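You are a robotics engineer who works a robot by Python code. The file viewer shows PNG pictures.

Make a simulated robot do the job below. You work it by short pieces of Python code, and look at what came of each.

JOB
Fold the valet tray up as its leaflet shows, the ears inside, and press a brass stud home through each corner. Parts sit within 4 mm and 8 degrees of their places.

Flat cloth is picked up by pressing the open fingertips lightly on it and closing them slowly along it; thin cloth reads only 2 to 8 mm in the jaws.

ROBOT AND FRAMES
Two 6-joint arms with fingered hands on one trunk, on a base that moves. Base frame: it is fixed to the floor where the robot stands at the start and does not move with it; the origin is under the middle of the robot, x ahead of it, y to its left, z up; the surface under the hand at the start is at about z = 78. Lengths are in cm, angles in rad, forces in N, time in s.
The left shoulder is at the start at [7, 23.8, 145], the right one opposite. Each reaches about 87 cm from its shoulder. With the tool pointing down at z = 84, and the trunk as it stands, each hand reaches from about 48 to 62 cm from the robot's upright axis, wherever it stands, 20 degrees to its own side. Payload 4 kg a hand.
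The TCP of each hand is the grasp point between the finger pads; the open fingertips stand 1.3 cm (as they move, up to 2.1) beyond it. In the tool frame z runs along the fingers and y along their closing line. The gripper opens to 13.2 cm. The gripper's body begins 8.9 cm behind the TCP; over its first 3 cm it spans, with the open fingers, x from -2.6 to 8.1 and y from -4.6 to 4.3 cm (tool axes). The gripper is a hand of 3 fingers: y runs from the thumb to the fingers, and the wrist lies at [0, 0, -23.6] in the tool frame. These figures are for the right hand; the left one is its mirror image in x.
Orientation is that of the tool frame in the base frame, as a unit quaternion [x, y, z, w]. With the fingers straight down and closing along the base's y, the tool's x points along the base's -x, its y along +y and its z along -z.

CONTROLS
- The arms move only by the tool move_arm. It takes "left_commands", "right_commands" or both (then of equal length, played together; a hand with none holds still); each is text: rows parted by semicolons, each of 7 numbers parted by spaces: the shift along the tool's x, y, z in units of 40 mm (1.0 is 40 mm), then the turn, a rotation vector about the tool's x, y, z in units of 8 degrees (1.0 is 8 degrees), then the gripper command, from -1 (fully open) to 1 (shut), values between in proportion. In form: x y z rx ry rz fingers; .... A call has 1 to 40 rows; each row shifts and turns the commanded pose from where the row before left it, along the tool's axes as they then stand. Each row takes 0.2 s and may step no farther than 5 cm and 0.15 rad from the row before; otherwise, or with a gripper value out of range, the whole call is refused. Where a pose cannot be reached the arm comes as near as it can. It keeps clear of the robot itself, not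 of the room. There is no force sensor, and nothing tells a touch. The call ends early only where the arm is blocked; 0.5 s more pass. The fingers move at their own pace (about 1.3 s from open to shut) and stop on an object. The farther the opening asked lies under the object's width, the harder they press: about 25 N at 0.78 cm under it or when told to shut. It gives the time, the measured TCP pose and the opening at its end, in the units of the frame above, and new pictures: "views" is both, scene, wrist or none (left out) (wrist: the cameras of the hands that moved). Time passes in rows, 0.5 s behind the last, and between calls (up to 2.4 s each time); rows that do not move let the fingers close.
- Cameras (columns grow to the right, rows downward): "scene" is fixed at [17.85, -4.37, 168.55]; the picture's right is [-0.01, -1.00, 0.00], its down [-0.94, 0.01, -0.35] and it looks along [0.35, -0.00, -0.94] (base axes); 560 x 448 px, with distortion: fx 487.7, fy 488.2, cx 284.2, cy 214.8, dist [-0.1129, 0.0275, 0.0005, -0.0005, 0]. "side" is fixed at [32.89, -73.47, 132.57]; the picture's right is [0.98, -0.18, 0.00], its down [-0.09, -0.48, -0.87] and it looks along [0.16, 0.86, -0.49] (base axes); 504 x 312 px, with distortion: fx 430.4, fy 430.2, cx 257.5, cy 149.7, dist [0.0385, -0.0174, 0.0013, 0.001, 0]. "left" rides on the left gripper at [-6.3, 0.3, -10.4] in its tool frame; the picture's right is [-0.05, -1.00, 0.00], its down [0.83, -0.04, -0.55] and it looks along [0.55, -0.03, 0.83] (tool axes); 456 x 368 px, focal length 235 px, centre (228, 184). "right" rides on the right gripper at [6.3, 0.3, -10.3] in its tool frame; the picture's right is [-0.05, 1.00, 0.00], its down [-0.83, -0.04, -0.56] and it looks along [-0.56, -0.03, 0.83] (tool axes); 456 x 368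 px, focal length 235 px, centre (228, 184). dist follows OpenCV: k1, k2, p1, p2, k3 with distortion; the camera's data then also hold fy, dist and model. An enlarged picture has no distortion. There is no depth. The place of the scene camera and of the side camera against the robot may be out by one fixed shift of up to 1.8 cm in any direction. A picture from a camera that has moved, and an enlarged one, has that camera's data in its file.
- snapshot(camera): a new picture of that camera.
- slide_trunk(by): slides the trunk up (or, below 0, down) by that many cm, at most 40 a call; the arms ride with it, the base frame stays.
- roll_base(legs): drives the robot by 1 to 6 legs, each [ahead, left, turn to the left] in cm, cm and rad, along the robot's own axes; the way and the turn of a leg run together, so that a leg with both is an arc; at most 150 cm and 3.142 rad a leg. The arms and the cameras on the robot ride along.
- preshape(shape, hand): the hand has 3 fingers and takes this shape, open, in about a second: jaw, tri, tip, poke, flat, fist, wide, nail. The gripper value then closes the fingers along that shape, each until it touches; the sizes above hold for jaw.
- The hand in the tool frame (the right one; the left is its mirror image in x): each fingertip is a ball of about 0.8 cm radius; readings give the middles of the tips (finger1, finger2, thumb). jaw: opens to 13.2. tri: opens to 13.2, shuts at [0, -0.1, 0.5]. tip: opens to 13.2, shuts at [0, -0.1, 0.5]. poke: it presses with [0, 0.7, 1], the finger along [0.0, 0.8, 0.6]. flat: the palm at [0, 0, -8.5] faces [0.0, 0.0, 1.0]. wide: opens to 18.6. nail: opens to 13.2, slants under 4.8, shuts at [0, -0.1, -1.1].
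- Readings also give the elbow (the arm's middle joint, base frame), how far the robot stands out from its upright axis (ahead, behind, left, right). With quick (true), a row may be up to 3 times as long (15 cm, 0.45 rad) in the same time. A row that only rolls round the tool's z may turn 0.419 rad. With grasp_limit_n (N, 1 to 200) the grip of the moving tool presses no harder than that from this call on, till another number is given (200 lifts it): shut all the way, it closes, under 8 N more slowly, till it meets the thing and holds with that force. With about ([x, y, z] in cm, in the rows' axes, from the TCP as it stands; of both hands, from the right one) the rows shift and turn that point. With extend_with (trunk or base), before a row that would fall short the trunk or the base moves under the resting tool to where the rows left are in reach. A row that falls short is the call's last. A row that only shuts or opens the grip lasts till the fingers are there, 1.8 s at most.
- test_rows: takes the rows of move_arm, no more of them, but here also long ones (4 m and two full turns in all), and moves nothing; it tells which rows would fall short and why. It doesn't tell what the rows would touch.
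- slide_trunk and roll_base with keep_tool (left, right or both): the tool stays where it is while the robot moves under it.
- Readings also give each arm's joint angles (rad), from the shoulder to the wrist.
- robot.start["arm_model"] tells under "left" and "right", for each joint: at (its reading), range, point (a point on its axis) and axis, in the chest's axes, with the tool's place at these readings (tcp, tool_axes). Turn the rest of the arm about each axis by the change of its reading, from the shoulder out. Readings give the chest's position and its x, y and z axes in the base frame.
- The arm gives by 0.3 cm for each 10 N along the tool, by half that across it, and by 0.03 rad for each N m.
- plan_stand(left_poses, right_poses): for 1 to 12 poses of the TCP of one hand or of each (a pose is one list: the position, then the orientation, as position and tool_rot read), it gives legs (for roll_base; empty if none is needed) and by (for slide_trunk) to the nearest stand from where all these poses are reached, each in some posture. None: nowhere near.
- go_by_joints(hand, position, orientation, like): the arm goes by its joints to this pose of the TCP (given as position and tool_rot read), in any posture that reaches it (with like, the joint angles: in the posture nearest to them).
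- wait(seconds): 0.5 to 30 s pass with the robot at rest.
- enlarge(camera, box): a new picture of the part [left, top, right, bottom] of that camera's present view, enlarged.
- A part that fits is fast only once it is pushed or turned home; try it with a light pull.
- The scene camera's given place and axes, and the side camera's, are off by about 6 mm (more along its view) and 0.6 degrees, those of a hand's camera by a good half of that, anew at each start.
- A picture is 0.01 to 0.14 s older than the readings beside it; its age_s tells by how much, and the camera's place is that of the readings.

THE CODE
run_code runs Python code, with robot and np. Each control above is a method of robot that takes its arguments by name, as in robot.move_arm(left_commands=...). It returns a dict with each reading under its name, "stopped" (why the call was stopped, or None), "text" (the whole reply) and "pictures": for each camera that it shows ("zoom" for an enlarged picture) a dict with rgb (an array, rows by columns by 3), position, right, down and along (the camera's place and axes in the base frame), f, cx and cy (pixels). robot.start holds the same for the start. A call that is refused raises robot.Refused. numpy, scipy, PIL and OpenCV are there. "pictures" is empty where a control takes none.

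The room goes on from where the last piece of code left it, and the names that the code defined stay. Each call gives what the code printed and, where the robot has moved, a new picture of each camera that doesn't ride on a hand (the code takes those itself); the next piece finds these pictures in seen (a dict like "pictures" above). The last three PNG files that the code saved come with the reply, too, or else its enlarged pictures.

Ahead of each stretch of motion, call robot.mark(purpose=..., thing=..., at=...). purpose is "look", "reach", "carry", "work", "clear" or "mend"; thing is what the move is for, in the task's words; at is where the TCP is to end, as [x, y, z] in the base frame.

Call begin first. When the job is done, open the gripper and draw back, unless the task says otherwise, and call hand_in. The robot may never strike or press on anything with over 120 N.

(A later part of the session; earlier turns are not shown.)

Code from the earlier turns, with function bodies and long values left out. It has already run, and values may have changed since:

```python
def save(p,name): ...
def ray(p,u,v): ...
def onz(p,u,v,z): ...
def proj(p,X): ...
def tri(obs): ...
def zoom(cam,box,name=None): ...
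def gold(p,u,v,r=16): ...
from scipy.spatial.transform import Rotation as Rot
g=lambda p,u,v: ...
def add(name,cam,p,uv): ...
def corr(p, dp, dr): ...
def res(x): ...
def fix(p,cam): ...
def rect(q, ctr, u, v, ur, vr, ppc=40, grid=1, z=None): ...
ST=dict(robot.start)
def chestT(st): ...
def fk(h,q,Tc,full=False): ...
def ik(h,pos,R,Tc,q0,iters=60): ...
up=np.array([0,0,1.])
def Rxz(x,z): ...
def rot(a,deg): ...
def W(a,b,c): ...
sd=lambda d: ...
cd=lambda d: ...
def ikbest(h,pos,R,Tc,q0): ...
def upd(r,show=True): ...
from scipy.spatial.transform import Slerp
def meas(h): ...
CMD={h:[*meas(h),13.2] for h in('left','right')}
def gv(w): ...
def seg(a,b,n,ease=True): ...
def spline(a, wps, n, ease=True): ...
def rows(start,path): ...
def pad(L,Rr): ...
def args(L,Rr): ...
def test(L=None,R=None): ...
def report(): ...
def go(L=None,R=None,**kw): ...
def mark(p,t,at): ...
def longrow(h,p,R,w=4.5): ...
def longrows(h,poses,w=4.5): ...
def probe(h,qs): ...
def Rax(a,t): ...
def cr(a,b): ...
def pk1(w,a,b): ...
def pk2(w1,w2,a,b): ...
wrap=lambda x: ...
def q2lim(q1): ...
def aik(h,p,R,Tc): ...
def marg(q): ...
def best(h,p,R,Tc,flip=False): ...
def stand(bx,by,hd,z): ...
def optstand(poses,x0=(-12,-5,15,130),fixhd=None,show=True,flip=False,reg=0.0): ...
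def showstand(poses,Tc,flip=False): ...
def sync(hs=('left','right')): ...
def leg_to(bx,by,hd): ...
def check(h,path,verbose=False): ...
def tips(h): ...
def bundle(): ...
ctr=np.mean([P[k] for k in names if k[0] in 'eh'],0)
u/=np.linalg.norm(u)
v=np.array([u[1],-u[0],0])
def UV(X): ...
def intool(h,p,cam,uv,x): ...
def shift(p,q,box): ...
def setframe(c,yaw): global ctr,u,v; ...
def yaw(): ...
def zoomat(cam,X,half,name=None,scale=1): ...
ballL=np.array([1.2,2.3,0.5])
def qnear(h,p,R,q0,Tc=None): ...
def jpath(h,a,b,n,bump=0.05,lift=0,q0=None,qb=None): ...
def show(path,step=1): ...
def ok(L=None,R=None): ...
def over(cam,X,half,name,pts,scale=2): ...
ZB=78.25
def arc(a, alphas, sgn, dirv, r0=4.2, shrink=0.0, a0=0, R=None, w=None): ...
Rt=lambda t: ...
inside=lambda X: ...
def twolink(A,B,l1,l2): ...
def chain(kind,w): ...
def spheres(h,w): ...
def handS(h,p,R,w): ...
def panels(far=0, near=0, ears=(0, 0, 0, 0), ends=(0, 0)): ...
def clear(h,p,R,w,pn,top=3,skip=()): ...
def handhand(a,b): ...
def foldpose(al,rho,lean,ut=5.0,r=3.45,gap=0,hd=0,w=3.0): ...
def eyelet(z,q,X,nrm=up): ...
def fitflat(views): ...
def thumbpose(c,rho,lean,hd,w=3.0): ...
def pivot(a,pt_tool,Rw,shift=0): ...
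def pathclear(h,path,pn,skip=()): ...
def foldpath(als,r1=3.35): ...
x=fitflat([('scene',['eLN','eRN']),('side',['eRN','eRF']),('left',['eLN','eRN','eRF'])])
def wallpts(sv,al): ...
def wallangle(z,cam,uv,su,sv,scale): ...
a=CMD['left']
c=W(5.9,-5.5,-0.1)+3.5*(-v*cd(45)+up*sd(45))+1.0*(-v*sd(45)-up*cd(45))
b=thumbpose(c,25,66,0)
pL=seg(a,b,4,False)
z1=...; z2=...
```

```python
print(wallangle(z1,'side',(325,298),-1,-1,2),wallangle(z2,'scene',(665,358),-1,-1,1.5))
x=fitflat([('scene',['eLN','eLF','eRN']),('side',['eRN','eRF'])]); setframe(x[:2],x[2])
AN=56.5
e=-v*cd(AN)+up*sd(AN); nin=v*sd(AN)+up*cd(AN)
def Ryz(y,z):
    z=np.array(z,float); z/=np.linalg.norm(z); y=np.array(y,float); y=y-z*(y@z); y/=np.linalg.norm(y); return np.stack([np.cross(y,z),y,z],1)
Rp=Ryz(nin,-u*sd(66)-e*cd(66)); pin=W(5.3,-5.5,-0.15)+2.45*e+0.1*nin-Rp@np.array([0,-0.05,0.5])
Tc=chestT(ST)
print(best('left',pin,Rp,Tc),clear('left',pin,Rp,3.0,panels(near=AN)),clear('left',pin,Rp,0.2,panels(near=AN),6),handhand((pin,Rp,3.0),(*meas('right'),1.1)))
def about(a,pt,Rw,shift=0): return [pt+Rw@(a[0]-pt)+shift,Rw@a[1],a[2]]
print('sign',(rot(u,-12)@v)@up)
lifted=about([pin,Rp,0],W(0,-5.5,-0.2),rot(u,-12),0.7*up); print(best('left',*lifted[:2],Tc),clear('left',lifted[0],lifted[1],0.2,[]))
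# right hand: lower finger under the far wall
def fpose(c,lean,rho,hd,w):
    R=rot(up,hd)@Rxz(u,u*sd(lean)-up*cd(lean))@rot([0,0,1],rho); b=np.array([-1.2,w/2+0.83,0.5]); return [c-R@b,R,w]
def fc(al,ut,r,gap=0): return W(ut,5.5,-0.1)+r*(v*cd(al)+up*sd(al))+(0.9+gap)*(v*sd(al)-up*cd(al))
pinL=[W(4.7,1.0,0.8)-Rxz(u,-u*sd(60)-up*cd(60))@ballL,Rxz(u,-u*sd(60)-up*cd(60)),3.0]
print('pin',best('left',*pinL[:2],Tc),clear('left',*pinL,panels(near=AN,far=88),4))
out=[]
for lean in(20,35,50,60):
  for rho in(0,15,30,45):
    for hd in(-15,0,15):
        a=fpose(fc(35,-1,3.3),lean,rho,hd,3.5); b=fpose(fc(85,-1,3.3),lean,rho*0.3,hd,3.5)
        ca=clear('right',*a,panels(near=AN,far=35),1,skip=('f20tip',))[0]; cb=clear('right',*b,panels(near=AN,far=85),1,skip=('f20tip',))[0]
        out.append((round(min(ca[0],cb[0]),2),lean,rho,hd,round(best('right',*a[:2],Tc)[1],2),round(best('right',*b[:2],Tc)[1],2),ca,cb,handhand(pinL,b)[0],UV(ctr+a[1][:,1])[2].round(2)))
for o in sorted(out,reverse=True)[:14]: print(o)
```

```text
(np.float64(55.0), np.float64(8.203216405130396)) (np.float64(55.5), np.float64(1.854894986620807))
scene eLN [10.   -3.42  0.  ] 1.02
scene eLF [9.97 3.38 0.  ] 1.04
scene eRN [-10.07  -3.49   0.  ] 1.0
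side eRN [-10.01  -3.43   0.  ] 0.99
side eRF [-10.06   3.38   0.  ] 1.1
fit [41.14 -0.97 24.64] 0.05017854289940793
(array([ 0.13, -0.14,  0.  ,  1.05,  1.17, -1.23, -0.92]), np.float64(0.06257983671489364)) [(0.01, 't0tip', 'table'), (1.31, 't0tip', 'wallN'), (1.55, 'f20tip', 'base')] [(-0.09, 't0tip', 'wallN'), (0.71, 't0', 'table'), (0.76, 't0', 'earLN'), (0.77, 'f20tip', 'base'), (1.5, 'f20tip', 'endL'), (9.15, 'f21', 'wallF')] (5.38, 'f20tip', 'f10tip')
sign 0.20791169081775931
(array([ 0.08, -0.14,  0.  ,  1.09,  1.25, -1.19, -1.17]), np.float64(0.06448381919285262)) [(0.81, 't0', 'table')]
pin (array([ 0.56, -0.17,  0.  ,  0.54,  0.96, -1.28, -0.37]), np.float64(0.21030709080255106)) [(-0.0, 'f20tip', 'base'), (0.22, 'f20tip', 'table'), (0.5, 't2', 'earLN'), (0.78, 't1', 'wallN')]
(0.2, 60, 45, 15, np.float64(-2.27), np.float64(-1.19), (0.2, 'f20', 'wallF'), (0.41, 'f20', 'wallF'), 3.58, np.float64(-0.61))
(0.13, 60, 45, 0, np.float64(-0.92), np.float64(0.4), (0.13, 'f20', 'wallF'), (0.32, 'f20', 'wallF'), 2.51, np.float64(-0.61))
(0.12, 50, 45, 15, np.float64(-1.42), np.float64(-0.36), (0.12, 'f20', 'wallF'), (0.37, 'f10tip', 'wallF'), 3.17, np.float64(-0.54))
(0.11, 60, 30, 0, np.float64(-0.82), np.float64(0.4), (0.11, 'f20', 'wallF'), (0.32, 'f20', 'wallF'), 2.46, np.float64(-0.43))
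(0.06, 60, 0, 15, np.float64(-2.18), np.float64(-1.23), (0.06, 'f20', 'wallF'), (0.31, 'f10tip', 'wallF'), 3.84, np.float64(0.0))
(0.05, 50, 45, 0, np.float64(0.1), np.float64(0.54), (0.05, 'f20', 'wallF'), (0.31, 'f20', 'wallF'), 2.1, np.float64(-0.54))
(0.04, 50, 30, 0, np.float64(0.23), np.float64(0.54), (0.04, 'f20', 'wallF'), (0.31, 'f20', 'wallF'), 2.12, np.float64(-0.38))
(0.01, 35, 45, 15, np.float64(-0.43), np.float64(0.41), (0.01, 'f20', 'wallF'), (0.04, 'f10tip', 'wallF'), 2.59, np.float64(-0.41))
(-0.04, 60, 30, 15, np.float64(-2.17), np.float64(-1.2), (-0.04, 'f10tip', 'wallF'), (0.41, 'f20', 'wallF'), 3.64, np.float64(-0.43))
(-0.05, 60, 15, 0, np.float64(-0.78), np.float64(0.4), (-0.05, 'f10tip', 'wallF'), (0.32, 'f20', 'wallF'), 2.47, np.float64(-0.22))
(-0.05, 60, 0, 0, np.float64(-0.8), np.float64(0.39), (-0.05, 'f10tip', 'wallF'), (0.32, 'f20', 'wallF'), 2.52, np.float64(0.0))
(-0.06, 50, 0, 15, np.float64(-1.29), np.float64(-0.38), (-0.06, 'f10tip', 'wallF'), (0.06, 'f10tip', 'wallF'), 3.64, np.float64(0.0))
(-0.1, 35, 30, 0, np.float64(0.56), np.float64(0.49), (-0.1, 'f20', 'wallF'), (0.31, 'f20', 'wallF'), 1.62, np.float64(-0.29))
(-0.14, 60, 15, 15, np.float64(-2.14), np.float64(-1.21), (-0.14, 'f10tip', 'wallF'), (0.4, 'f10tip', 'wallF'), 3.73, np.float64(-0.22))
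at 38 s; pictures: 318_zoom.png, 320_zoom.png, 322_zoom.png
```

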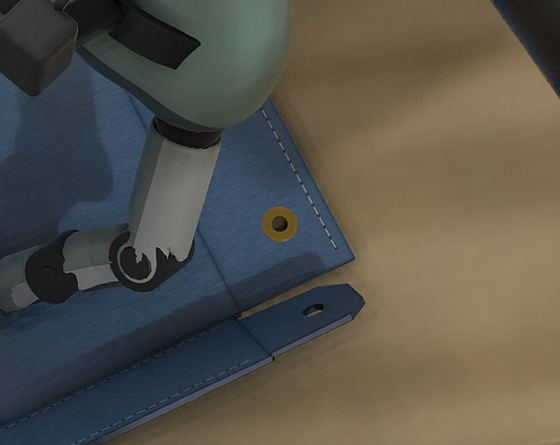

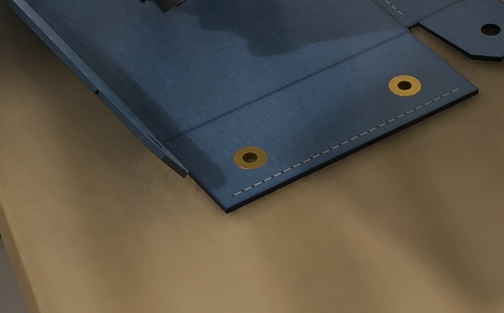

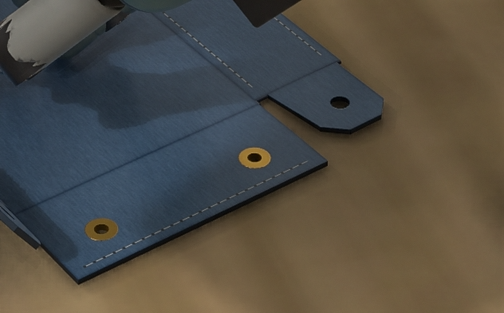

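```python
AN=55.3
e=-v*cd(AN)+up*sd(AN); nin=v*sd(AN)+up*cd(AN)
Rp=Ryz(nin,-u*sd(66)-e*cd(66)); pin=W(5.3,-5.5,-0.1)+2.7*e+0.05*nin-Rp@np.array([0,-0.05,0.5])
print(UV(pin),UV(CMD['left'][0]),clear('left',pin,Rp,2.2,panels(near=AN)))
pL=seg(CMD['left'],[pin,Rp,2.2],3,False); pL+=[[pin,Rp,0]]
if ok(pL):
    mark('reach','near long wall of the valet tray',pin)
    go(pL,None,views='none',grasp_limit_n=15); print(UV(tips('left')))
    z2=over('scene',W(0,-3,2),80,'b.png',wallpts(-1,AN),1.5); z3=over('left',W(0,-5,2),120,'c.png',wallpts(-1,AN),1.5)
```

```text
[ 5.76 -7.07  2.34] [ 5.85 -6.46  2.76] [(0.38, 't0tip', 'table'), (0.93, 't0tip', 'wallN'), (1.53, 't0', 'earLN')]
t 40.8 stopped None
  left [32.37, 1.24, 80.61] [0.568, 0.586, -0.071, 0.574] w 0.11 [[-1.19, 0.76, 0.42], [1.18, 0.78, 0.45], [0.02, -0.74, 0.44]] [0.105, -0.148, 0.0, 1.089, 1.169, -1.232, -0.935]
  right [41.15, -2.01, 80.41] [0.349, 0.864, 0.143, -0.334] w 1.02 [[1.23, 1.31, 0.53], [-1.2, 1.29, 0.61], [0.01, -1.55, 0.42]] [0.532, 0.077, 0.0, 0.808, 0.763, -1.616, -0.417]
  left meas-cmd [ 0.06 -0.08  0.02] [-0.21 -0.04  0.02]
  right meas-cmd [0.23 0.19 0.39] [ 0.99 -0.13 -0.27]
   ["left joints allow a turn about the tool's z of: [1.92, -3.84]", 'chest position: [-9.82, -16.03, 133.95]']
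[[ 4.8  -6.95  3.55]
 [ 5.73 -5.69  1.77]
 [ 5.27 -7.55  1.78]]
at 41 s; pictures: scene, side, b.png, c.png
```

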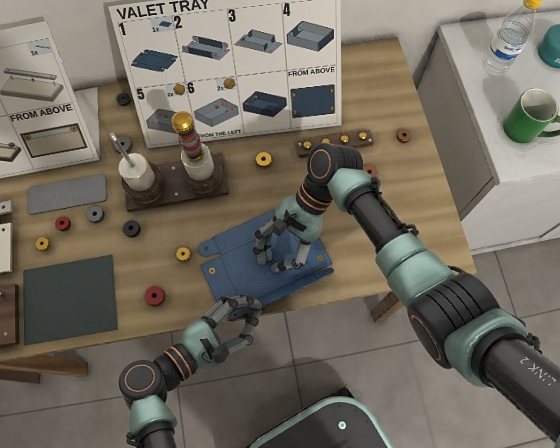

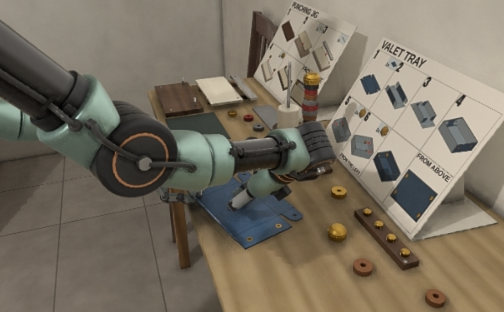

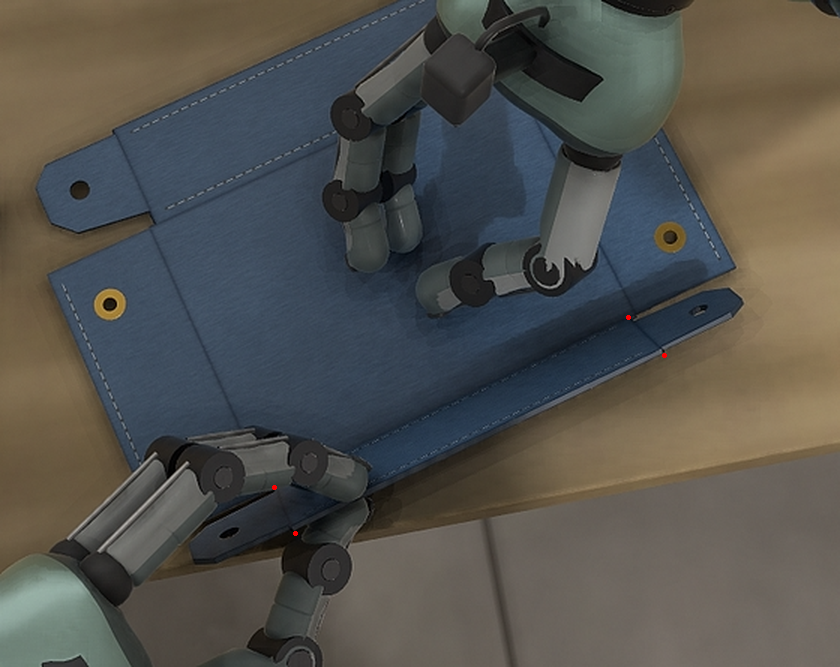

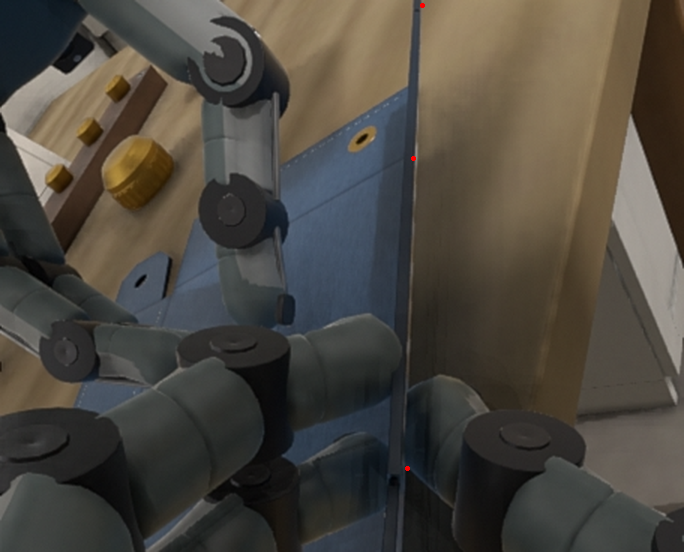

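```python
aR=CMD['right']
pre=fpose(W(-1,11.6,1.3),48,42,0,3.5)
Rm=Slerp([0,1],Rot.from_matrix([aR[1],pre[1]]))
wps=[[aR[0]+1.5*up+0.3*v,aR[1],3.5],[W(-1.2,6.5,4.3),Rm(0.55).as_matrix(),3.5],pre]
pR=spline(aR,wps,11); check('right',pR); pathclear('right',pR[1:],panels(near=AN))
hinge=W(0,-5.5,-0.2)
aL=CMD['left']; ks=[0.15,0.4,0.7,0.9,1]
pL=[list(aL)]*9+[about(aL,hinge,rot(u,-13*k),0.5*k*up) for k in ks]
def inblank(a,Rw,shift): return [hinge+Rw.T@(a[0]-shift-hinge),Rw.T@a[1],a[2]]
under=fpose(W(-1,8.5,1.3),48,42,0,3.5)
for ang in(8,10,13):
    print(ang,[c for c in clear('right',*inblank(under,rot(u,-ang),0.5*up),panels(near=AN),5) if c[2]!='table'],[c for c in clear('right',*inblank(pre,rot(u,-ang),0.5*up),panels(near=AN),2) if c[2]!='table'])
print(clear('right',*under,[]))
if ok(pL,pR):
    mark('reach','far long wall of the valet tray',pre[0])
    go(pL,pR,views='none'); print(UV(tips('right')))
    pts=[hinge+rot(u,-13)@(X-hinge)+0.5*up for X in wallpts(1,0)]
    z1=over('side',W(-4,4,2),70,'a.png',pts,1.7); z3=over('left',W(0,3,2),140,'b.png',pts,1.5); save(robot.snapshot(camera='right')['pictures']['right'],'c.png')
```

```text
right row 5 out of reach
right least clearances [((0.72, 'f20tip', 'table'), 9), ((0.93, 'f20tip', 'table'), 8), ((1.18, 'f20tip', 'table'), 7), ((1.29, 'f20tip', 'wallF'), 6)]
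8 [(-0.66, 'f21', 'wallF'), (0.88, 'f22', 'earRF'), (1.72, 't0tip', 'base'), (4.26, 'f22', 'endR')] [(1.26, 't0tip', 'wallF')]
10 [(-0.38, 'f21', 'wallF'), (0.61, 'f22', 'earRF'), (1.34, 't0tip', 'base'), (4.14, 'f22', 'endR')] [(0.75, 't0tip', 'wallF')]
13 [(-0.21, 'f22', 'wallF'), (0.26, 'f22', 'earRF'), (0.78, 't0tip', 'base'), (4.0, 'f22', 'endR')] [(-0.01, 't0tip', 'wallF')]
[(0.72, 'f20tip', 'table')]
right hand would fall short: row 6, 7, 8, 9 (row 6: the arm is stretched; short by 0.4 cm and 0.017 rad; the last pose is in reach with the trunk moved by -15.0 cm; with extend_with the robot looks for a place from which the rows are in reach)
left fingertips at the last pose, as now bent (base frame): [[32.0, 0.1, 81.9], [33.1, 1.7, 80.5], [31.6, 0.6, 80.1]]
right fingertips at the last pose, as now bent (base frame): [[52.1, 4.8, 81.6], [51.1, 3.1, 80.2], [49.2, 4.1, 82.4]]
at 41 s; pictures: scene, side
```

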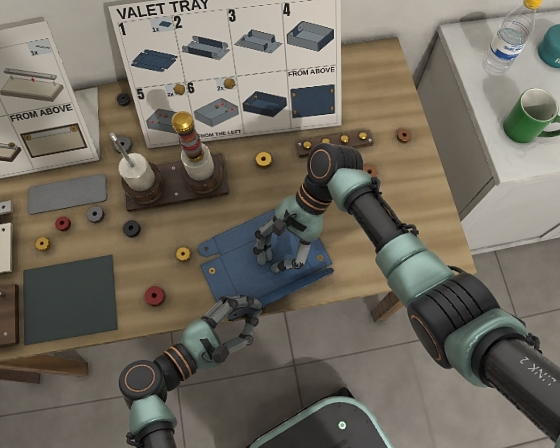

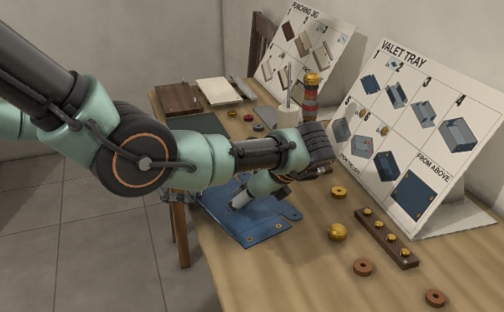

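```python
Tc=chestT(ST); out=[]
def cl2(a,pn,skip=()): return [c for c in clear('right',*a,pn,9,skip) if c[2]!='table'][0]
for lean in(15,25,35,45,55):
  for rho in(20,35,50,65):
    for hd in(-20,-10,0,10):
      for w in(4.0,6.0):
        pre=fpose(W(-1.5,11.0,1.3),lean,rho,hd,w); m=best('right',*pre[:2],Tc)[1]
        if m<0.05: continue
        un=fpose(W(-1.5,8.8,1.3),lean,rho,hd,w)
        c1=cl2(inblank(un,rot(u,-11),0.5*up),panels(near=AN)); c0=cl2(inblank(pre,rot(u,-13),0.5*up),panels(near=AN))
        a=fpose(fc(38,-1.5,3.4),lean,rho,hd,w); c2=clear('right',*a,panels(near=AN,far=38),1,skip=('f20tip',))[0]
        out.append((min(c0[0],c1[0],c2[0]),lean,rho,hd,w,round(m,2),c0,c1,c2))
for o in sorted(out,reverse=True)[:14]: print(o)
```

```text
(-0.37, 35, 35, 10, 6.0, np.float64(0.05), (0.71, 't0tip', 'base'), (-0.37, 'f21', 'wallF'), (-0.29, 'f20', 'wallF'))
(-0.43, 35, 50, 0, 4.0, np.float64(0.19), (-0.23, 't0tip', 'wallF'), (-0.43, 'f21', 'wallF'), (-0.2, 'f20', 'wallF'))
(-0.44, 55, 20, -10, 4.0, np.float64(0.27), (-0.27, 't0tip', 'wallF'), (-0.44, 'f10tip', 'wallF'), (-0.03, 'f20', 'wallF'))
(-0.46, 35, 35, 0, 4.0, np.float64(0.32), (-0.46, 't0tip', 'wallF'), (-0.21, 'f21', 'wallF'), (-0.12, 'f20', 'wallF'))
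(-0.48, 45, 20, 0, 6.0, np.float64(0.31), (0.39, 't0tip', 'base'), (-0.48, 'f10', 'wallF'), (-0.36, 'f20', 'wallF'))
(-0.51, 25, 35, 10, 6.0, np.float64(0.37), (-0.06, 't0tip', 'base'), (-0.51, 'f21', 'wallF'), (-0.4, 'f20', 'wallF'))
(-0.54, 25, 20, 10, 6.0, np.float64(0.44), (-0.54, 't0tip', 'base'), (-0.54, 'f10', 'wallF'), (-0.45, 'f10tip', 'wallF'))
(-0.55, 45, 35, 0, 6.0, np.float64(0.25), (1.25, 't0tip', 'wallF'), (-0.55, 'f21', 'wallF'), (-0.37, 'f20', 'wallF'))
(-0.57, 35, 20, 10, 6.0, np.float64(0.2), (-0.0, 't0tip', 'base'), (-0.57, 'f10', 'wallF'), (-0.48, 'f10tip', 'wallF'))
(-0.6, 35, 20, 0, 6.0, np.float64(0.51), (-0.1, 't0tip', 'base'), (-0.6, 'f21', 'wallF'), (-0.41, 'f20', 'wallF'))
(-0.6, 25, 50, 10, 6.0, np.float64(0.24), (0.15, 't0tip', 'wallF'), (-0.6, 'f21', 'wallF'), (-0.42, 'f20', 'wallF'))
(-0.61, 45, 20, -10, 4.0, np.float64(0.51), (-0.61, 't0tip', 'wallF'), (-0.4, 'f21', 'wallF'), (-0.17, 'f20', 'wallF'))
(-0.63, 45, 35, -10, 4.0, np.float64(0.46), (-0.04, 't0tip', 'wallF'), (-0.63, 'f21', 'wallF'), (-0.24, 'f21', 'wallF'))
(-0.65, 35, 35, -10, 4.0, np.float64(0.55), (-0.6, 't0tip', 'wallF'), (-0.65, 'f21', 'wallF'), (-0.31, 'f20', 'wallF'))
at 41 s; pictures: none, as the robot has not moved
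```

```python
aR=CMD['right']
pre=fpose(W(-1.5,11.1,1.35),42,35,0,5.0)
Rm=Slerp([0,1],Rot.from_matrix([aR[1],pre[1]]))
wps=[[aR[0]+1.3*up+0.2*v,aR[1],1.1],[W(-1.4,5.2,3.9),Rm(0.7).as_matrix(),5.0],pre]
pR=spline(aR,wps,11); check('right',pR); pathclear('right',pR[1:],panels(near=AN))
pL=[list(aL)]*9+[about(aL,hinge,rot(u,-12*k),0.5*k*up) for k in ks]
print(cl2(inblank(pre,rot(u,-12),0.5*up),panels(near=AN)))
if ok(pL,pR):
    mark('reach','far long wall of the valet tray',pre[0])
    go(pL,pR,views='none'); print(UV(tips('right')))
    pts=[hinge+rot(u,-12)@(X-hinge)+0.5*up for X in wallpts(1,0)]
    z1=over('side',W(-4,4,2),70,'a.png',pts,1.7); z3=over('left',W(0,3,2),140,'b.png',pts,1.5); save(robot.snapshot(camera='right')['pictures']['right'],'c.png')
```

```text
right min margin 0.23 max step 0.10 [ 0.78  0.07  0.43  0.82 -1.3   0.37]
right least clearances [((0.77, 'f20tip', 'table'), 9), ((0.82, 'f20tip', 'wallF'), 7), ((0.82, 'f20tip', 'wallF'), 8), ((0.97, 'f20tip', 'wallF'), 6)]
(0.74, 't0tip', 'wallF')
t 44.8 stopped None
  left [32.05, 0.94, 80.83] [0.599, 0.531, 0.009, 0.599] w 0.01 [[-1.2, 0.79, 0.57], [1.18, 0.72, 0.39], [0.02, -0.74, 0.44]] [0.054, -0.148, 0.0, 1.112, 1.251, -1.185, -1.187]
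  right [49.49, 2.97, 81.9] [0.718, 0.595, 0.095, -0.348] w 4.98 [[1.24, 3.28, 0.56], [-1.25, 3.27, 0.54], [-0.01, -3.37, 0.5]] [0.742, 0.07, 0.0, 0.506, 0.824, -1.323, 0.401]
  left meas-cmd [ 0.19 -0.17  0.12] [ 0.15  0.1  -0.18]
  right meas-cmd [ 0.25 -0.13 -0.01] [ 0.25  0.17 -0.32]
   ["left joints allow a turn about the tool's z of: [1.745, -4.189]", "right joints allow a turn about the tool's z of: [2.618, -3.316]", 'chest position: [-9.76, -15.99, 133.91]']
[[-0.19 12.63  2.65]
 [-1.7  11.18  1.3 ]
 [ 1.87  6.48  4.58]]
at 45 s; pictures: scene, side, a.png, b.png, c.png
```

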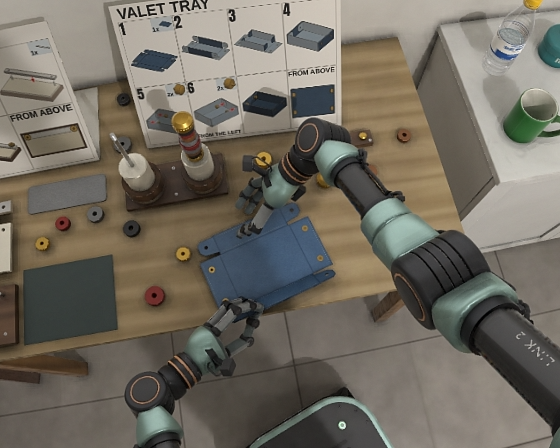

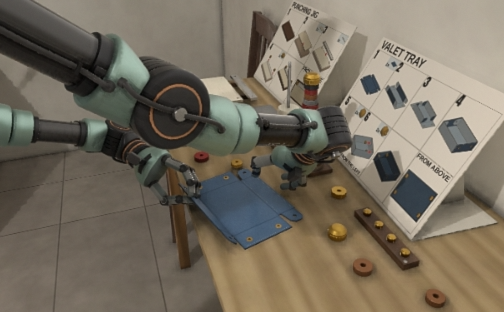

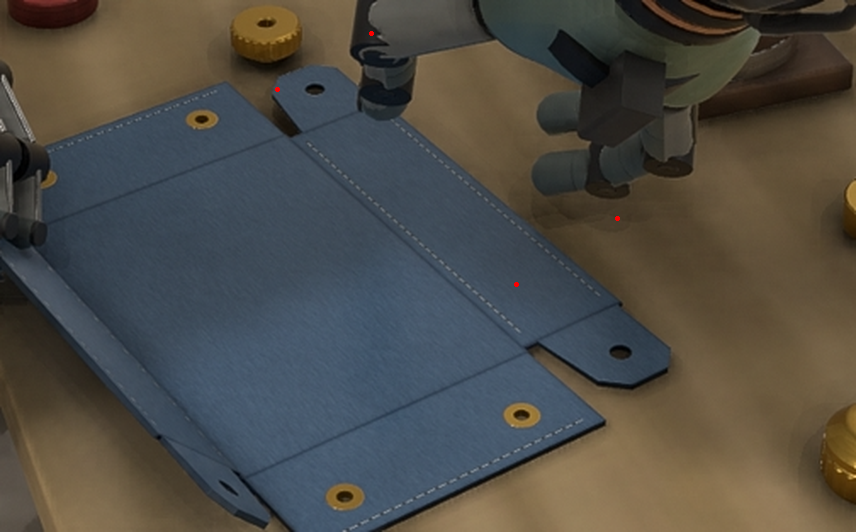

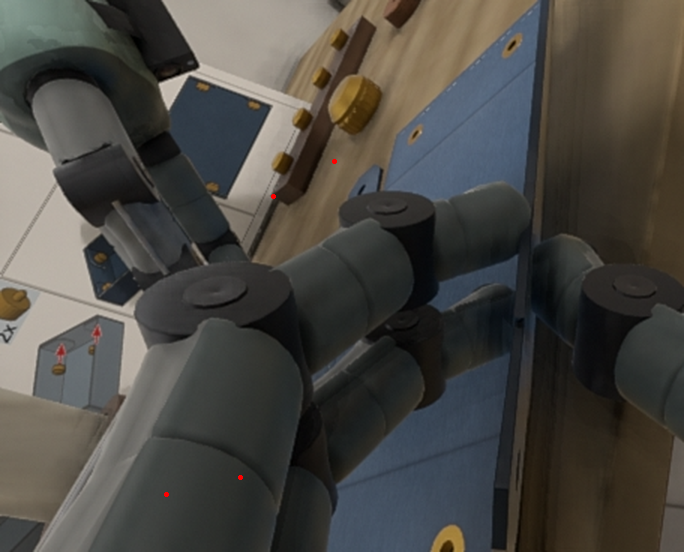

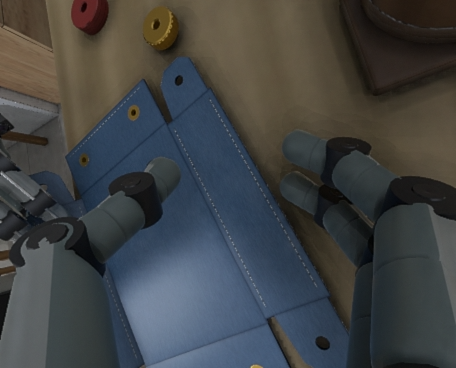

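```python
aL0=[pin,Rp,0]
def hang(nv,nz,psi,du=0): return about(aL0,hinge,rot(u,psi),(nv+5.5)*v+(nz+0.2)*up+du*u)
top=hang(-2.7,13.9,68,0.5); dn=hang(-1.5,10.9,70,0.5)
pL=spline(CMD['left'],[hang(-5.3,5,12,0.3),hang(-4.2,10.5,42,0.5),top],16); pL+=seg(top,dn,6)
check('left',pL); print([handhand(a,CMD['right'])[0] for a in pL[::3]])
if ok(pL):
    mark('work','far long wall of the valet tray',dn[0])
    go(pL,None,views='none')
    pts=[W(a+0.5,b,c) for a in(-7.25,7.25) for b,c in((-1.5,10.9),(-1.3,0),(2.9,0))]
    over('side',W(-2,0,6),90,'a.png',pts,1.7); over('scene',W(0,0,4),90,'b.png',pts,1.5); save(robot.snapshot(camera='right')['pictures']['right'],'c.png')
```

```text
left row 21 out of reach
[10.54, 9.78, 8.74, 8.26, 8.14, 8.04, 6.87, 5.81]
t 49.8 stopped None
  left [38.99, 4.83, 91.35] [0.294, 0.761, -0.494, 0.301] w 0.01 [[-1.22, 0.6, 0.43], [1.23, 0.78, 0.52], [0.02, -0.74, 0.44]] [0.806, -0.131, 0.0, 0.37, 1.086, -1.613, 0.22]
  right [49.52, 2.96, 81.92] [0.718, 0.595, 0.095, -0.349] w 4.98 [[1.24, 3.28, 0.56], [-1.25, 3.27, 0.54], [-0.01, -3.37, 0.5]] [0.733, 0.072, 0.0, 0.524, 0.824, -1.328, 0.408]
  left meas-cmd [ 0.14 -0.04 -0.15] [-0.02 -0.25 -0.06]
  right meas-cmd [ 0.28 -0.14  0.01] [ 0.33  0.24 -0.31]
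   ["left joints allow a turn about the tool's z of: [3.142, -2.793]", 'chest position: [-9.62, -15.86, 133.96]']
at 50 s; pictures: scene, side, a.png, b.png, c.png
```

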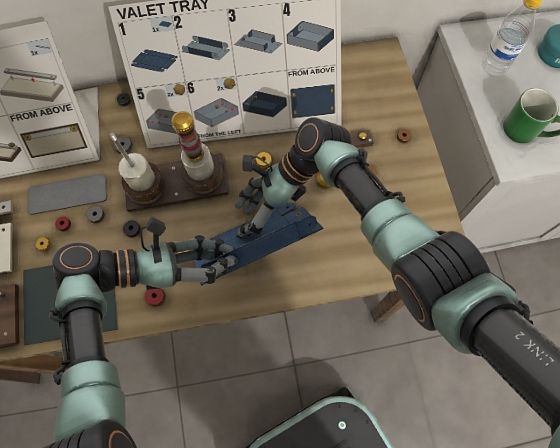

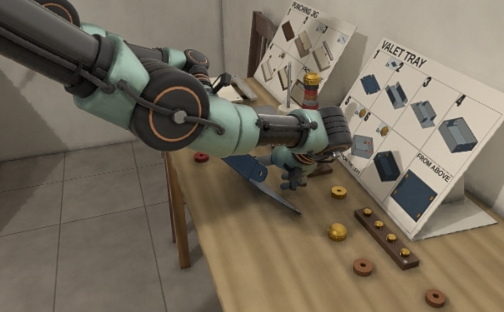

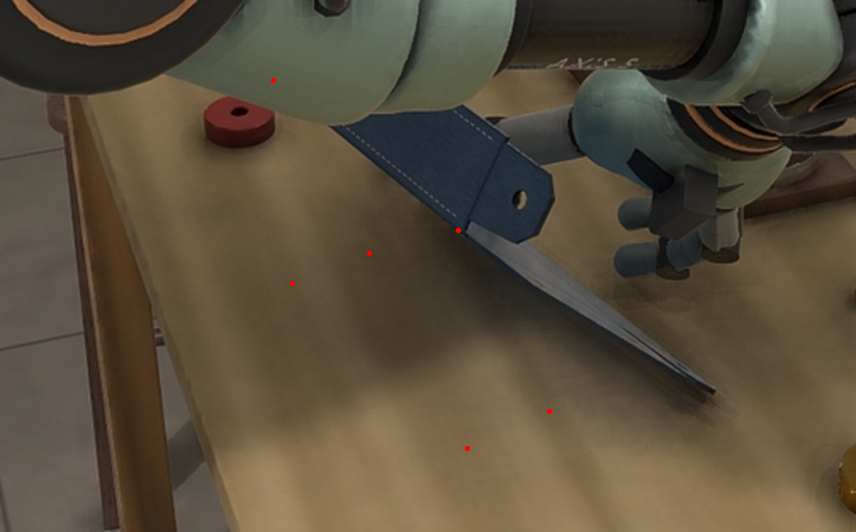

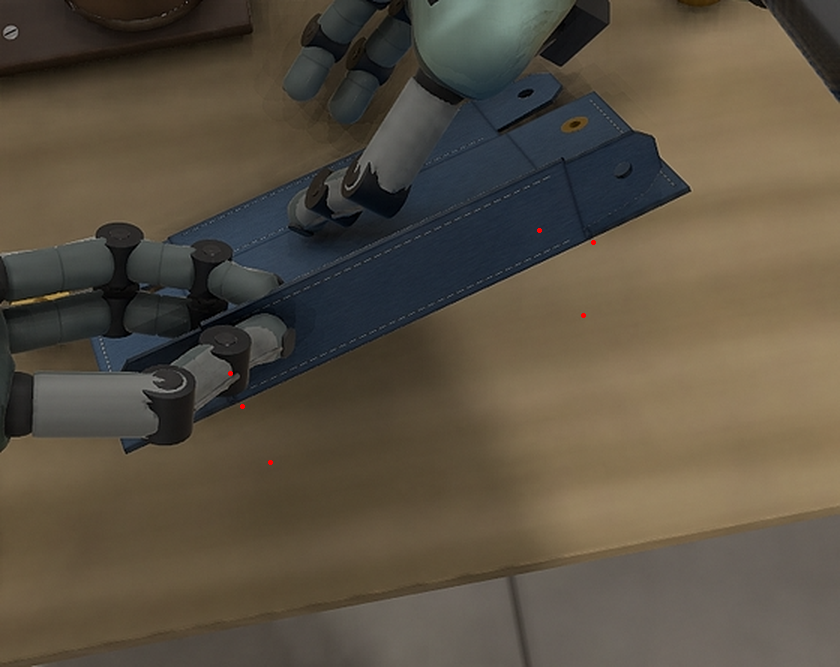

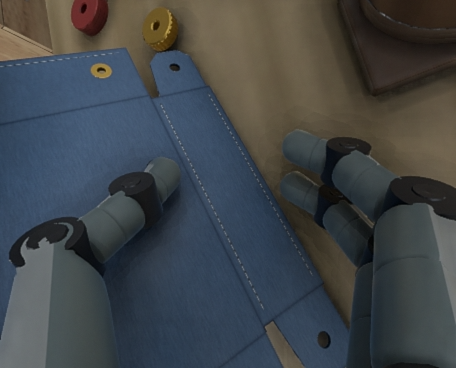

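```python
def chainpanels(N,K,E,eang=125,du=0.5):
    P3=lambda p,a:W(a+du,p[0],p[1]); d3=lambda p,q:((q[0]-p[0])*v+(q[1]-p[1])*up)/np.hypot(q[0]-p[0],q[1]-p[1])
    en=-v*cd(eang)+up*sd(eang)
    return [('base',P3(N,-11.7),u,23.4,d3(N,K),11),('wallF',P3(K,-10.8),u,21.6,d3(K,E),4.2),('wallN',P3(N,-10.8),u,21.6,en,4.2)]
Nn=np.array([-1.5,10.8])
def state(be):
    K=Nn+11*np.array([cd(be),-sd(be)]); K[1]=max(K[1],-0.1); a=np.degrees(np.arcsin((K[1]+0.1)/4.2)); E=K+4.2*np.array([cd(a),-sd(a)])
    mid=(be+a)/2; ball=K+(0.9/cd((be-a)/2))*np.array([sd(mid),cd(mid)]); return K,E,a,ball
for be in(45,50,55,60,70,80,90): print(be,*state(be))
z=over('side',W(-7,5,3),45,'a.png',[W(0.5-7.25,*p) for p in(Nn,state(48)[0],state(48)[1])],2)
Tc=chestT(ST); out=[]
for lean in(20,30,40,50):
  for rho in(35,50,65,80,95):
    for hd in(0,10,20,30):
        cs=[];ms=[]
        for be in(48,65,90):
            K,E,a,b=state(be); ps=fpose(W(-2.5,*b),lean,rho,hd*(0.4 if be<50 else 1),0.3); ms.append(round(best('right',*ps[:2],Tc)[1],2))
            cs.append(clear('right',*ps,chainpanels(Nn,K,E),1,skip=('f20tip',))[0])
        out.append((min(c[0] for c in cs),lean,rho,hd,ms,cs,handhand(CMD['left'],ps)[0]))
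for o in [o for o in sorted(out,reverse=True) if min(o[4])>0.03][:12]: print(o)
```

```text
45 [6.28 3.02] [ 9.09 -0.1 ] 48.0125834310883 [6.93 3.64]
50 [5.57 2.37] [ 8.97 -0.1 ] 36.081200988097734 [6.19 3.04]
55 [4.81 1.79] [ 8.56 -0.1 ] 26.733411539339286 [5.42 2.49]
60 [4.   1.27] [ 7.97 -0.1 ] 19.09141596816863 [4.61 2.01]
70 [2.26 0.46] [ 6.42 -0.1 ] 7.70879920220684 [2.92 1.28]
80 [ 0.41 -0.03] [ 4.61 -0.1 ] 0.9156080219587244 [1.17 0.86]
90 [-1.5 -0.1] [ 2.7 -0.1] 0.0 [-0.6  0.8]
(-1.15, 50, 95, 0, [np.float64(0.25), np.float64(0.46), np.float64(0.55)], [(-0.56, 'f21', 'wallF'), (-0.6, 'f21', 'wallF'), (-1.15, 'palm', 'wallN')], 8.03)
(-1.55, 50, 65, 10, [np.float64(0.18), np.float64(0.1), np.float64(0.44)], [(0.06, 'f20', 'wallF'), (-0.2, 'f21', 'wallF'), (-1.55, 'palm', 'wallN')], 8.24)
(-1.6, 30, 95, 30, [np.float64(0.43), np.float64(0.15), np.float64(0.34)], [(0.09, 'f20', 'base'), (0.1, 'f20', 'wallF'), (-1.6, 'box', 'wallN')], 5.61)
(-1.77, 20, 95, 30, [np.float64(0.48), np.float64(0.43), np.float64(0.33)], [(0.15, 'f20', 'base'), (-0.18, 'box', 'wallN'), (-1.77, 'wrist', 'wallN')], 4.78)
(-1.78, 50, 80, 0, [np.float64(0.33), np.float64(0.5), np.float64(0.54)], [(-0.24, 'f21', 'wallF'), (-0.48, 'f21', 'wallF'), (-1.78, 'palm', 'wallN')], 7.8)
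(-1.82, 50, 50, 10, [np.float64(0.28), np.float64(0.23), np.float64(0.43)], [(0.16, 'f20', 'wallF'), (0.02, 'f20', 'wallF'), (-1.82, 'palm', 'wallN')], 9.13)
(-1.96, 40, 65, 20, [np.float64(0.4), np.float64(0.18), np.float64(0.36)], [(0.15, 'f20', 'wallF'), (0.06, 'f20', 'wallF'), (-1.96, 'palm', 'wallN')], 7.48)
(-1.97, 30, 95, 20, [np.float64(0.51), np.float64(0.45), np.float64(0.37)], [(0.06, 'f20', 'base'), (-0.42, 'box', 'wallN'), (-1.97, 'wrist', 'wallN')], 5.68)
(-2.01, 50, 35, 0, [np.float64(0.49), np.float64(0.55), np.float64(0.53)], [(0.24, 'f20', 'wallF'), (-1.02, 't2', 'base'), (-2.01, 'palm', 'base')], 9.59)
(-2.01, 30, 80, 30, [np.float64(0.47), np.float64(0.26), np.float64(0.32)], [(0.16, 'f20', 'wallF'), (0.13, 'f20', 'wallF'), (-2.01, 'box', 'wallN')], 6.14)
(-2.06, 40, 95, 10, [np.float64(0.42), np.float64(0.43), np.float64(0.44)], [(-0.16, 'f21', 'wallF'), (-0.63, 'box', 'wallN'), (-2.06, 'wrist', 'wallN')], 6.72)
(-2.22, 20, 95, 20, [np.float64(0.48), np.float64(0.44), np.float64(0.36)], [(0.12, 'f20', 'base'), (-0.85, 'box', 'wallN'), (-2.22, 'wrist', 'wallN')], 5.07)
at 50 s; pictures: a.png
```

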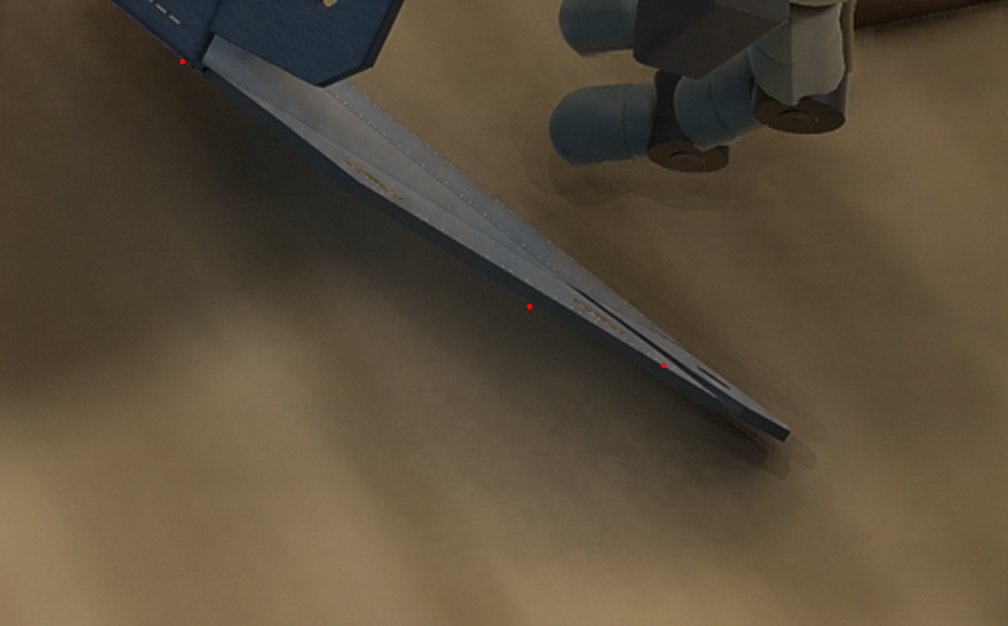

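```python
out=[]
for ut in(-3,-4.5):
 for lean in(55,62,68):
  for rho in(20,35,50,65):
    for hd in(0,8,16,24):
        cs=[];ms=[]
        for be,f in((47,0.0),(55,0.15),(70,0.5),(86,1)):
            K,E,a,b=state(be); ps=fpose(W(ut,*b),42+(lean-42)*min(1,f*1.3+0.2),35+(rho-35)*f,hd*f,0.3); ms.append(round(float(best('right',*ps[:2],Tc)[1]),2))
            cs.append(clear('right',*ps,chainpanels(Nn,K,E),1,skip=('f20tip',))[0])
        out.append((min(c[0] for c in cs),ut,lean,rho,hd,ms,cs))
for o in [o for o in sorted(out,reverse=True) if min(o[5])>0.03][:10]: print(o)
```

```text
(-0.83, -3, 55, 65, 8, [0.54, 0.54, 0.44, 0.44], [(0.25, 't0tip', 'base'), (0.16, 'f20', 'wallF'), (-0.29, 't2', 'base'), (-0.83, 't2', 'base')])
(-0.83, -4.5, 55, 65, 8, [0.53, 0.53, 0.42, 0.42], [(0.25, 't0tip', 'base'), (0.16, 'f20', 'wallF'), (-0.29, 't2', 'base'), (-0.83, 't2', 'base')])
(-0.96, -4.5, 62, 65, 0, [0.53, 0.51, 0.34, 0.43], [(0.27, 'f20', 'wallF'), (0.14, 'f20', 'wallF'), (-0.4, 'f21', 'wallF'), (-0.96, 't2', 'base')])
(-1.01, -4.5, 55, 65, 0, [0.53, 0.54, 0.54, 0.53], [(0.25, 't0tip', 'base'), (0.16, 'f20', 'wallF'), (-0.35, 't2', 'base'), (-1.01, 'palm', 'base')])
(-1.07, -4.5, 62, 50, 0, [0.53, 0.52, 0.37, 0.48], [(0.27, 'f20', 'wallF'), (0.15, 'f20', 'wallF'), (-1.06, 't2', 'base'), (-1.07, 't2', 'base')])
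(-1.12, -4.5, 62, 20, 0, [0.53, 0.53, 0.41, 0.51], [(0.27, 'f20', 'wallF'), (-0.02, 't0tip', 'base'), (-1.12, 't2', 'base'), (-0.5, 't0tip', 'base')])
(-1.13, -4.5, 55, 20, 16, [0.53, 0.52, 0.33, 0.23], [(0.25, 't0tip', 'base'), (-0.1, 't0tip', 'base'), (-1.13, 't2', 'base'), (-1.05, 't2', 'base')])
(-1.14, -4.5, 62, 35, 8, [0.53, 0.49, 0.17, 0.13], [(0.27, 'f20', 'wallF'), (0.05, 't0tip', 'base'), (-1.14, 't2', 'base'), (-0.92, 't0tip', 'base')])
(-1.14, -4.5, 62, 20, 8, [0.53, 0.49, 0.21, 0.21], [(0.27, 'f20', 'wallF'), (-0.04, 't0tip', 'base'), (-1.14, 't2', 'base'), (-0.4, 't0tip', 'base')])
(-1.15, -3, 55, 50, 16, [0.54, 0.53, 0.31, 0.1], [(0.25, 't0tip', 'base'), (0.07, 't0tip', 'base'), (-0.84, 't2', 'base'), (-1.15, 't2', 'base')])
at 50 s; pictures: none, as the robot has not moved
```

```python
pz=robot.snapshot(camera='right')['pictures']['right']; q=fix(pz,'right')
Ee=[UV(onz(q,a,b,ZB-0.05)) for a,b in((209,87),(322,284))]; print(Ee)
Ev=np.mean([x[1] for x in Ee])
def stateE(Ex):
    bs=np.arange(45.5,92,0.25); es=np.array([state(b)[1][0] for b in bs]); k=es.argmax(); return state(bs[k:][np.abs(es[k:]-Ex).argmin()])
aR=CMD['right']; print(UV(tips('right')))
UT=-1.5
balls=[(Ev+0.9,1.7,42,35,0),(Ev-0.05,1.35,43,38,0),(Ev-0.1,0.85,45,42,0),(Ev-1.5,0.8,47,45,2),(Ev-3.5,0.8,50,48,5),(3.35,0.8,52,50,8)]
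for b in balls:
    ps=fpose(W(UT,b[0],b[1]),*b[2:],1.0); K,E,a,_=stateE(b[0]-0.55)
    print(b,round(best('right',*ps[:2],Tc)[1],2),clear('right',*ps,chainpanels(Nn,K,E),3,skip=('f20tip',)),clear('right',*ps,[],1))
```

```text
[array([ 7.69,  9.63, -0.05]), array([-6.89,  9.54, -0.05])]
[[-0.2  12.65  2.67]
 [-1.71 11.2   1.31]
 [ 1.85  6.5   4.6 ]]
(np.float64(10.48383179122136), 1.7, 42, 35, 0) -0.43 [(1.12, 'f20tip', 'table'), (1.36, 't0tip', 'wallF'), (1.7, 't0', 'base')] [(1.12, 'f20tip', 'table')]
(np.float64(9.53383179122136), 1.35, 43, 38, 0) -0.31 [(0.77, 'f20tip', 'table'), (0.85, 'f20', 'wallF'), (1.6, 't0', 'base')] [(0.77, 'f20tip', 'table')]
(np.float64(9.48383179122136), 0.85, 45, 42, 0) -0.52 [(0.27, 'f20tip', 'table'), (0.41, 'f20', 'wallF'), (1.71, 't0', 'base')] [(0.27, 'f20tip', 'table')]
(np.float64(8.08383179122136), 0.8, 47, 45, 2) -0.44 [(0.22, 'f20tip', 'table'), (0.34, 'f20', 'wallF'), (2.92, 't0tip', 'base')] [(0.22, 'f20tip', 'table')]
(np.float64(6.08383179122136), 0.8, 50, 48, 5) -0.37 [(0.08, 'f21', 'table'), (0.33, 'f20', 'wallF'), (2.18, 'palm', 'wallN')] [(0.08, 'f21', 'table')]
(3.35, 0.8, 52, 50, 8) 0.29 [(-0.02, 'f21', 'table'), (0.33, 'f20', 'wallF'), (0.51, 'palm', 'wallN')] [(-0.02, 'f21', 'table')]
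at 50 s; pictures: none, as the robot has not moved
```

```python
Nn=np.array([-3.5,10.8]); Ev2=Ev-2
balls=[(Ev2+1.1,1.6,42,35,0),(Ev2-0.05,1.4,43,36,0),(Ev2-0.1,0.74,44,38,0),(Ev2-1.5,0.72,46,40,3),(Ev2-3.5,0.72,49,42,6),(1.45,0.72,52,42,10)]
PS=[]
for b in balls:
    ps=fpose(W(UT,b[0],b[1]),*b[2:],1.0); K,E,a,_=stateE(b[0]-0.55); PS.append(ps)
    print(b,round(best('right',*ps[:2],Tc)[1],2),clear('right',*ps,chainpanels(Nn,K,E),3,skip=('f20tip',)))
off=meas('right')[0]-CMD['right'][0]; print(off)
PS=[[p-0.7*off,R,w] for p,R,w in PS]
aL=CMD['left']; pL=seg(aL,[aL[0]-2*v,aL[1],0],4)
pR=seg(CMD['right'],PS[0],5); pR+=seg(PS[0],PS[1],2,False)+seg(PS[1],PS[2],2,False)+spline(PS[2],PS[3:],10,False)
if ok(pL,pR):
    mark('work','far long wall of the valet tray',pR[-1][0])
    go(pL,pR,views='none'); print(UV(tips('right')))
    pts=[W(a+0.5,b,c) for a in(-7.25,7.25) for b,c in((-3.5,10.9),(-3.3,0),(0.9,0))]
    over('side',W(-2,0,6),90,'a.png',pts,1.7); over('scene',W(0,0,4),90,'b.png',pts,1.5); save(robot.snapshot(camera='right')['pictures']['right'],'c.png')
```

```text
(np.float64(8.68383179122136), 1.6, 42, 35, 0) 0.35 [(1.02, 'f20tip', 'table'), (1.44, 't0tip', 'wallF'), (1.82, 't0', 'base')]
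(np.float64(7.533831791221361), 1.4, 43, 36, 0) 0.45 [(0.82, 'f20tip', 'table'), (0.9, 'f20', 'wallF'), (1.52, 't0', 'base')]
(np.float64(7.483831791221361), 0.74, 44, 38, 0) 0.37 [(0.16, 'f20tip', 'table'), (0.36, 'f20', 'wallF'), (1.43, 't0', 'base')]
(np.float64(6.08383179122136), 0.72, 46, 40, 3) 0.37 [(0.14, 'f20tip', 'table'), (0.33, 'f20', 'wallF'), (2.49, 't2', 'base')]
(np.float64(4.08383179122136), 0.72, 49, 42, 6) 0.41 [(0.13, 'f21', 'table'), (0.32, 'f20', 'wallF'), (1.9, 't2', 'base')]
(1.45, 0.72, 52, 42, 10) 0.47 [(0.04, 'f21', 'table'), (0.34, 'f20', 'wallF'), (0.34, 't2', 'base')]
[ 0.28 -0.14  0.01]
t 54.1 stopped None
  left [36.95, 3.9, 91.27] [0.293, 0.762, -0.494, 0.299] w 0.0 [[-1.19, 0.7, 0.43], [1.22, 0.77, 0.49], [-0.02, -0.83, 0.43]] [0.63, -0.14, 0.0, 0.681, 1.068, -1.686, 0.344]
  right [42.6, -1.08, 81.1] [0.675, 0.591, 0.054, -0.439] w 0.97 [[1.17, 1.28, 0.57], [-1.15, 1.22, 0.55], [0.02, -1.36, 0.36]] [0.536, 0.129, 0.0, 0.717, 1.011, -1.525, 0.365]
  left meas-cmd [-0.08 -0.13 -0.23] [ 0.07  0.02 -0.05]
  right meas-cmd [0.26 0.08 0.43] [ 0.5   0.13 -0.31]
   ["left joints allow a turn about the tool's z of: [3.316, -2.618]", "right joints allow a turn about the tool's z of: [2.618, -3.316]", 'chest position: [-9.69, -15.87, 133.94]']
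[[ 0.03  2.91  2.52]
 [-1.26  1.52  1.19]
 [-0.04  0.15  3.36]]
at 54 s; pictures: scene, side, a.png, b.png, c.png
```

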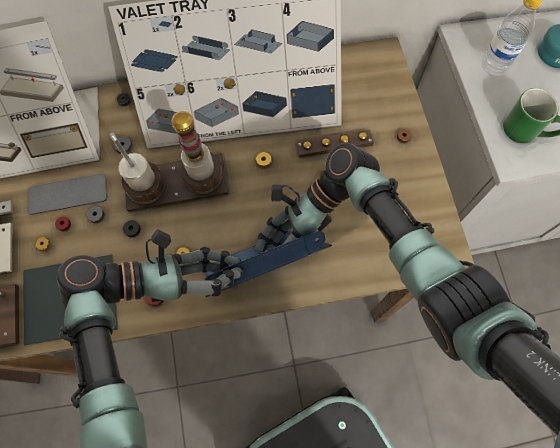

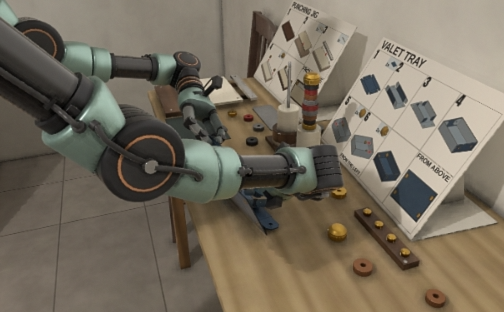

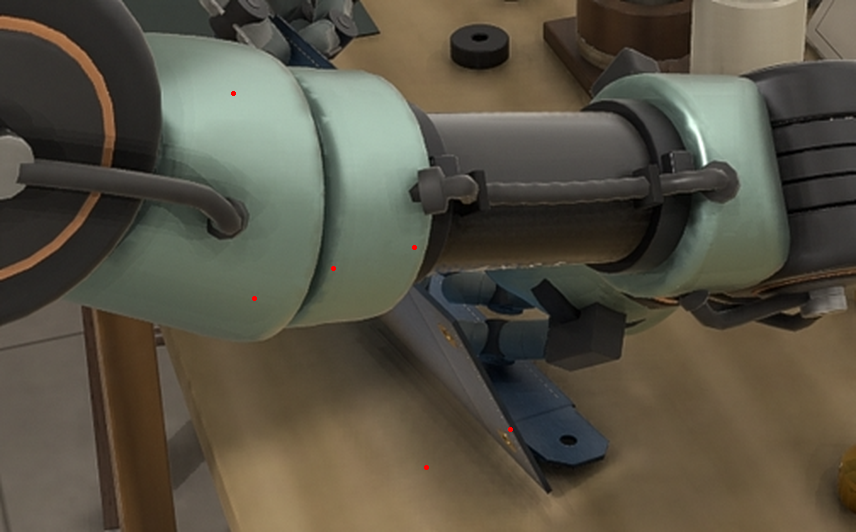

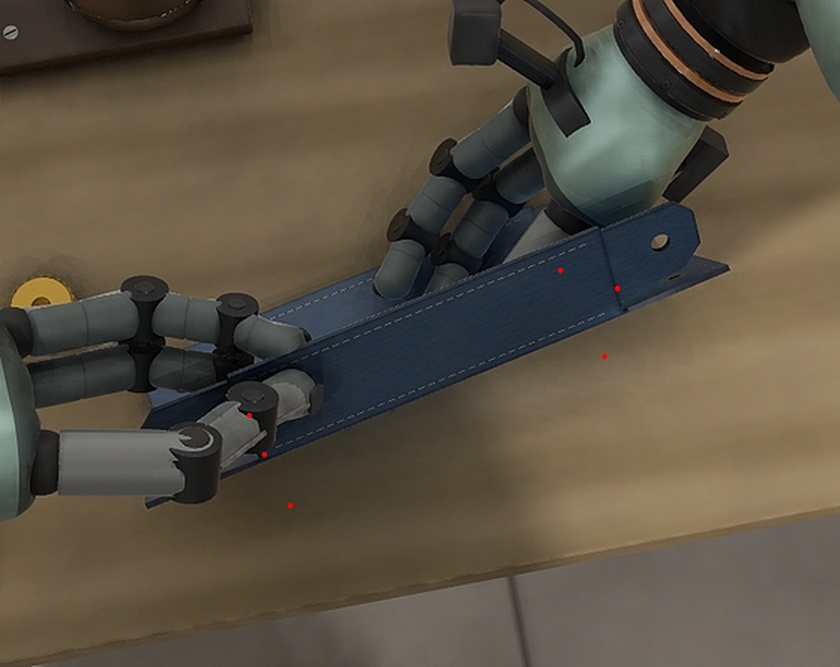

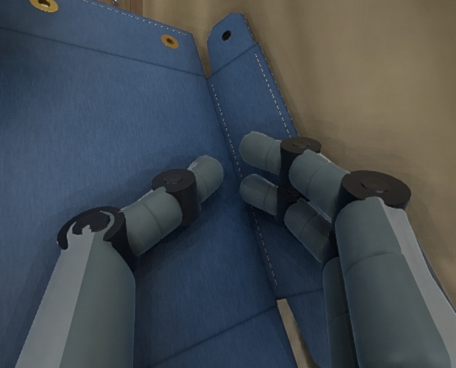

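```python
za=zoom('right',[0,0,290,234],'a.png'); zb=over('side',W(-9,1,3),45,'b.png',[],2); zc=over('scene',W(-8,-1,10),47,'c.png',[],1.5)
```

```text
at 54 s; pictures: a.png, b.png, c.png
```

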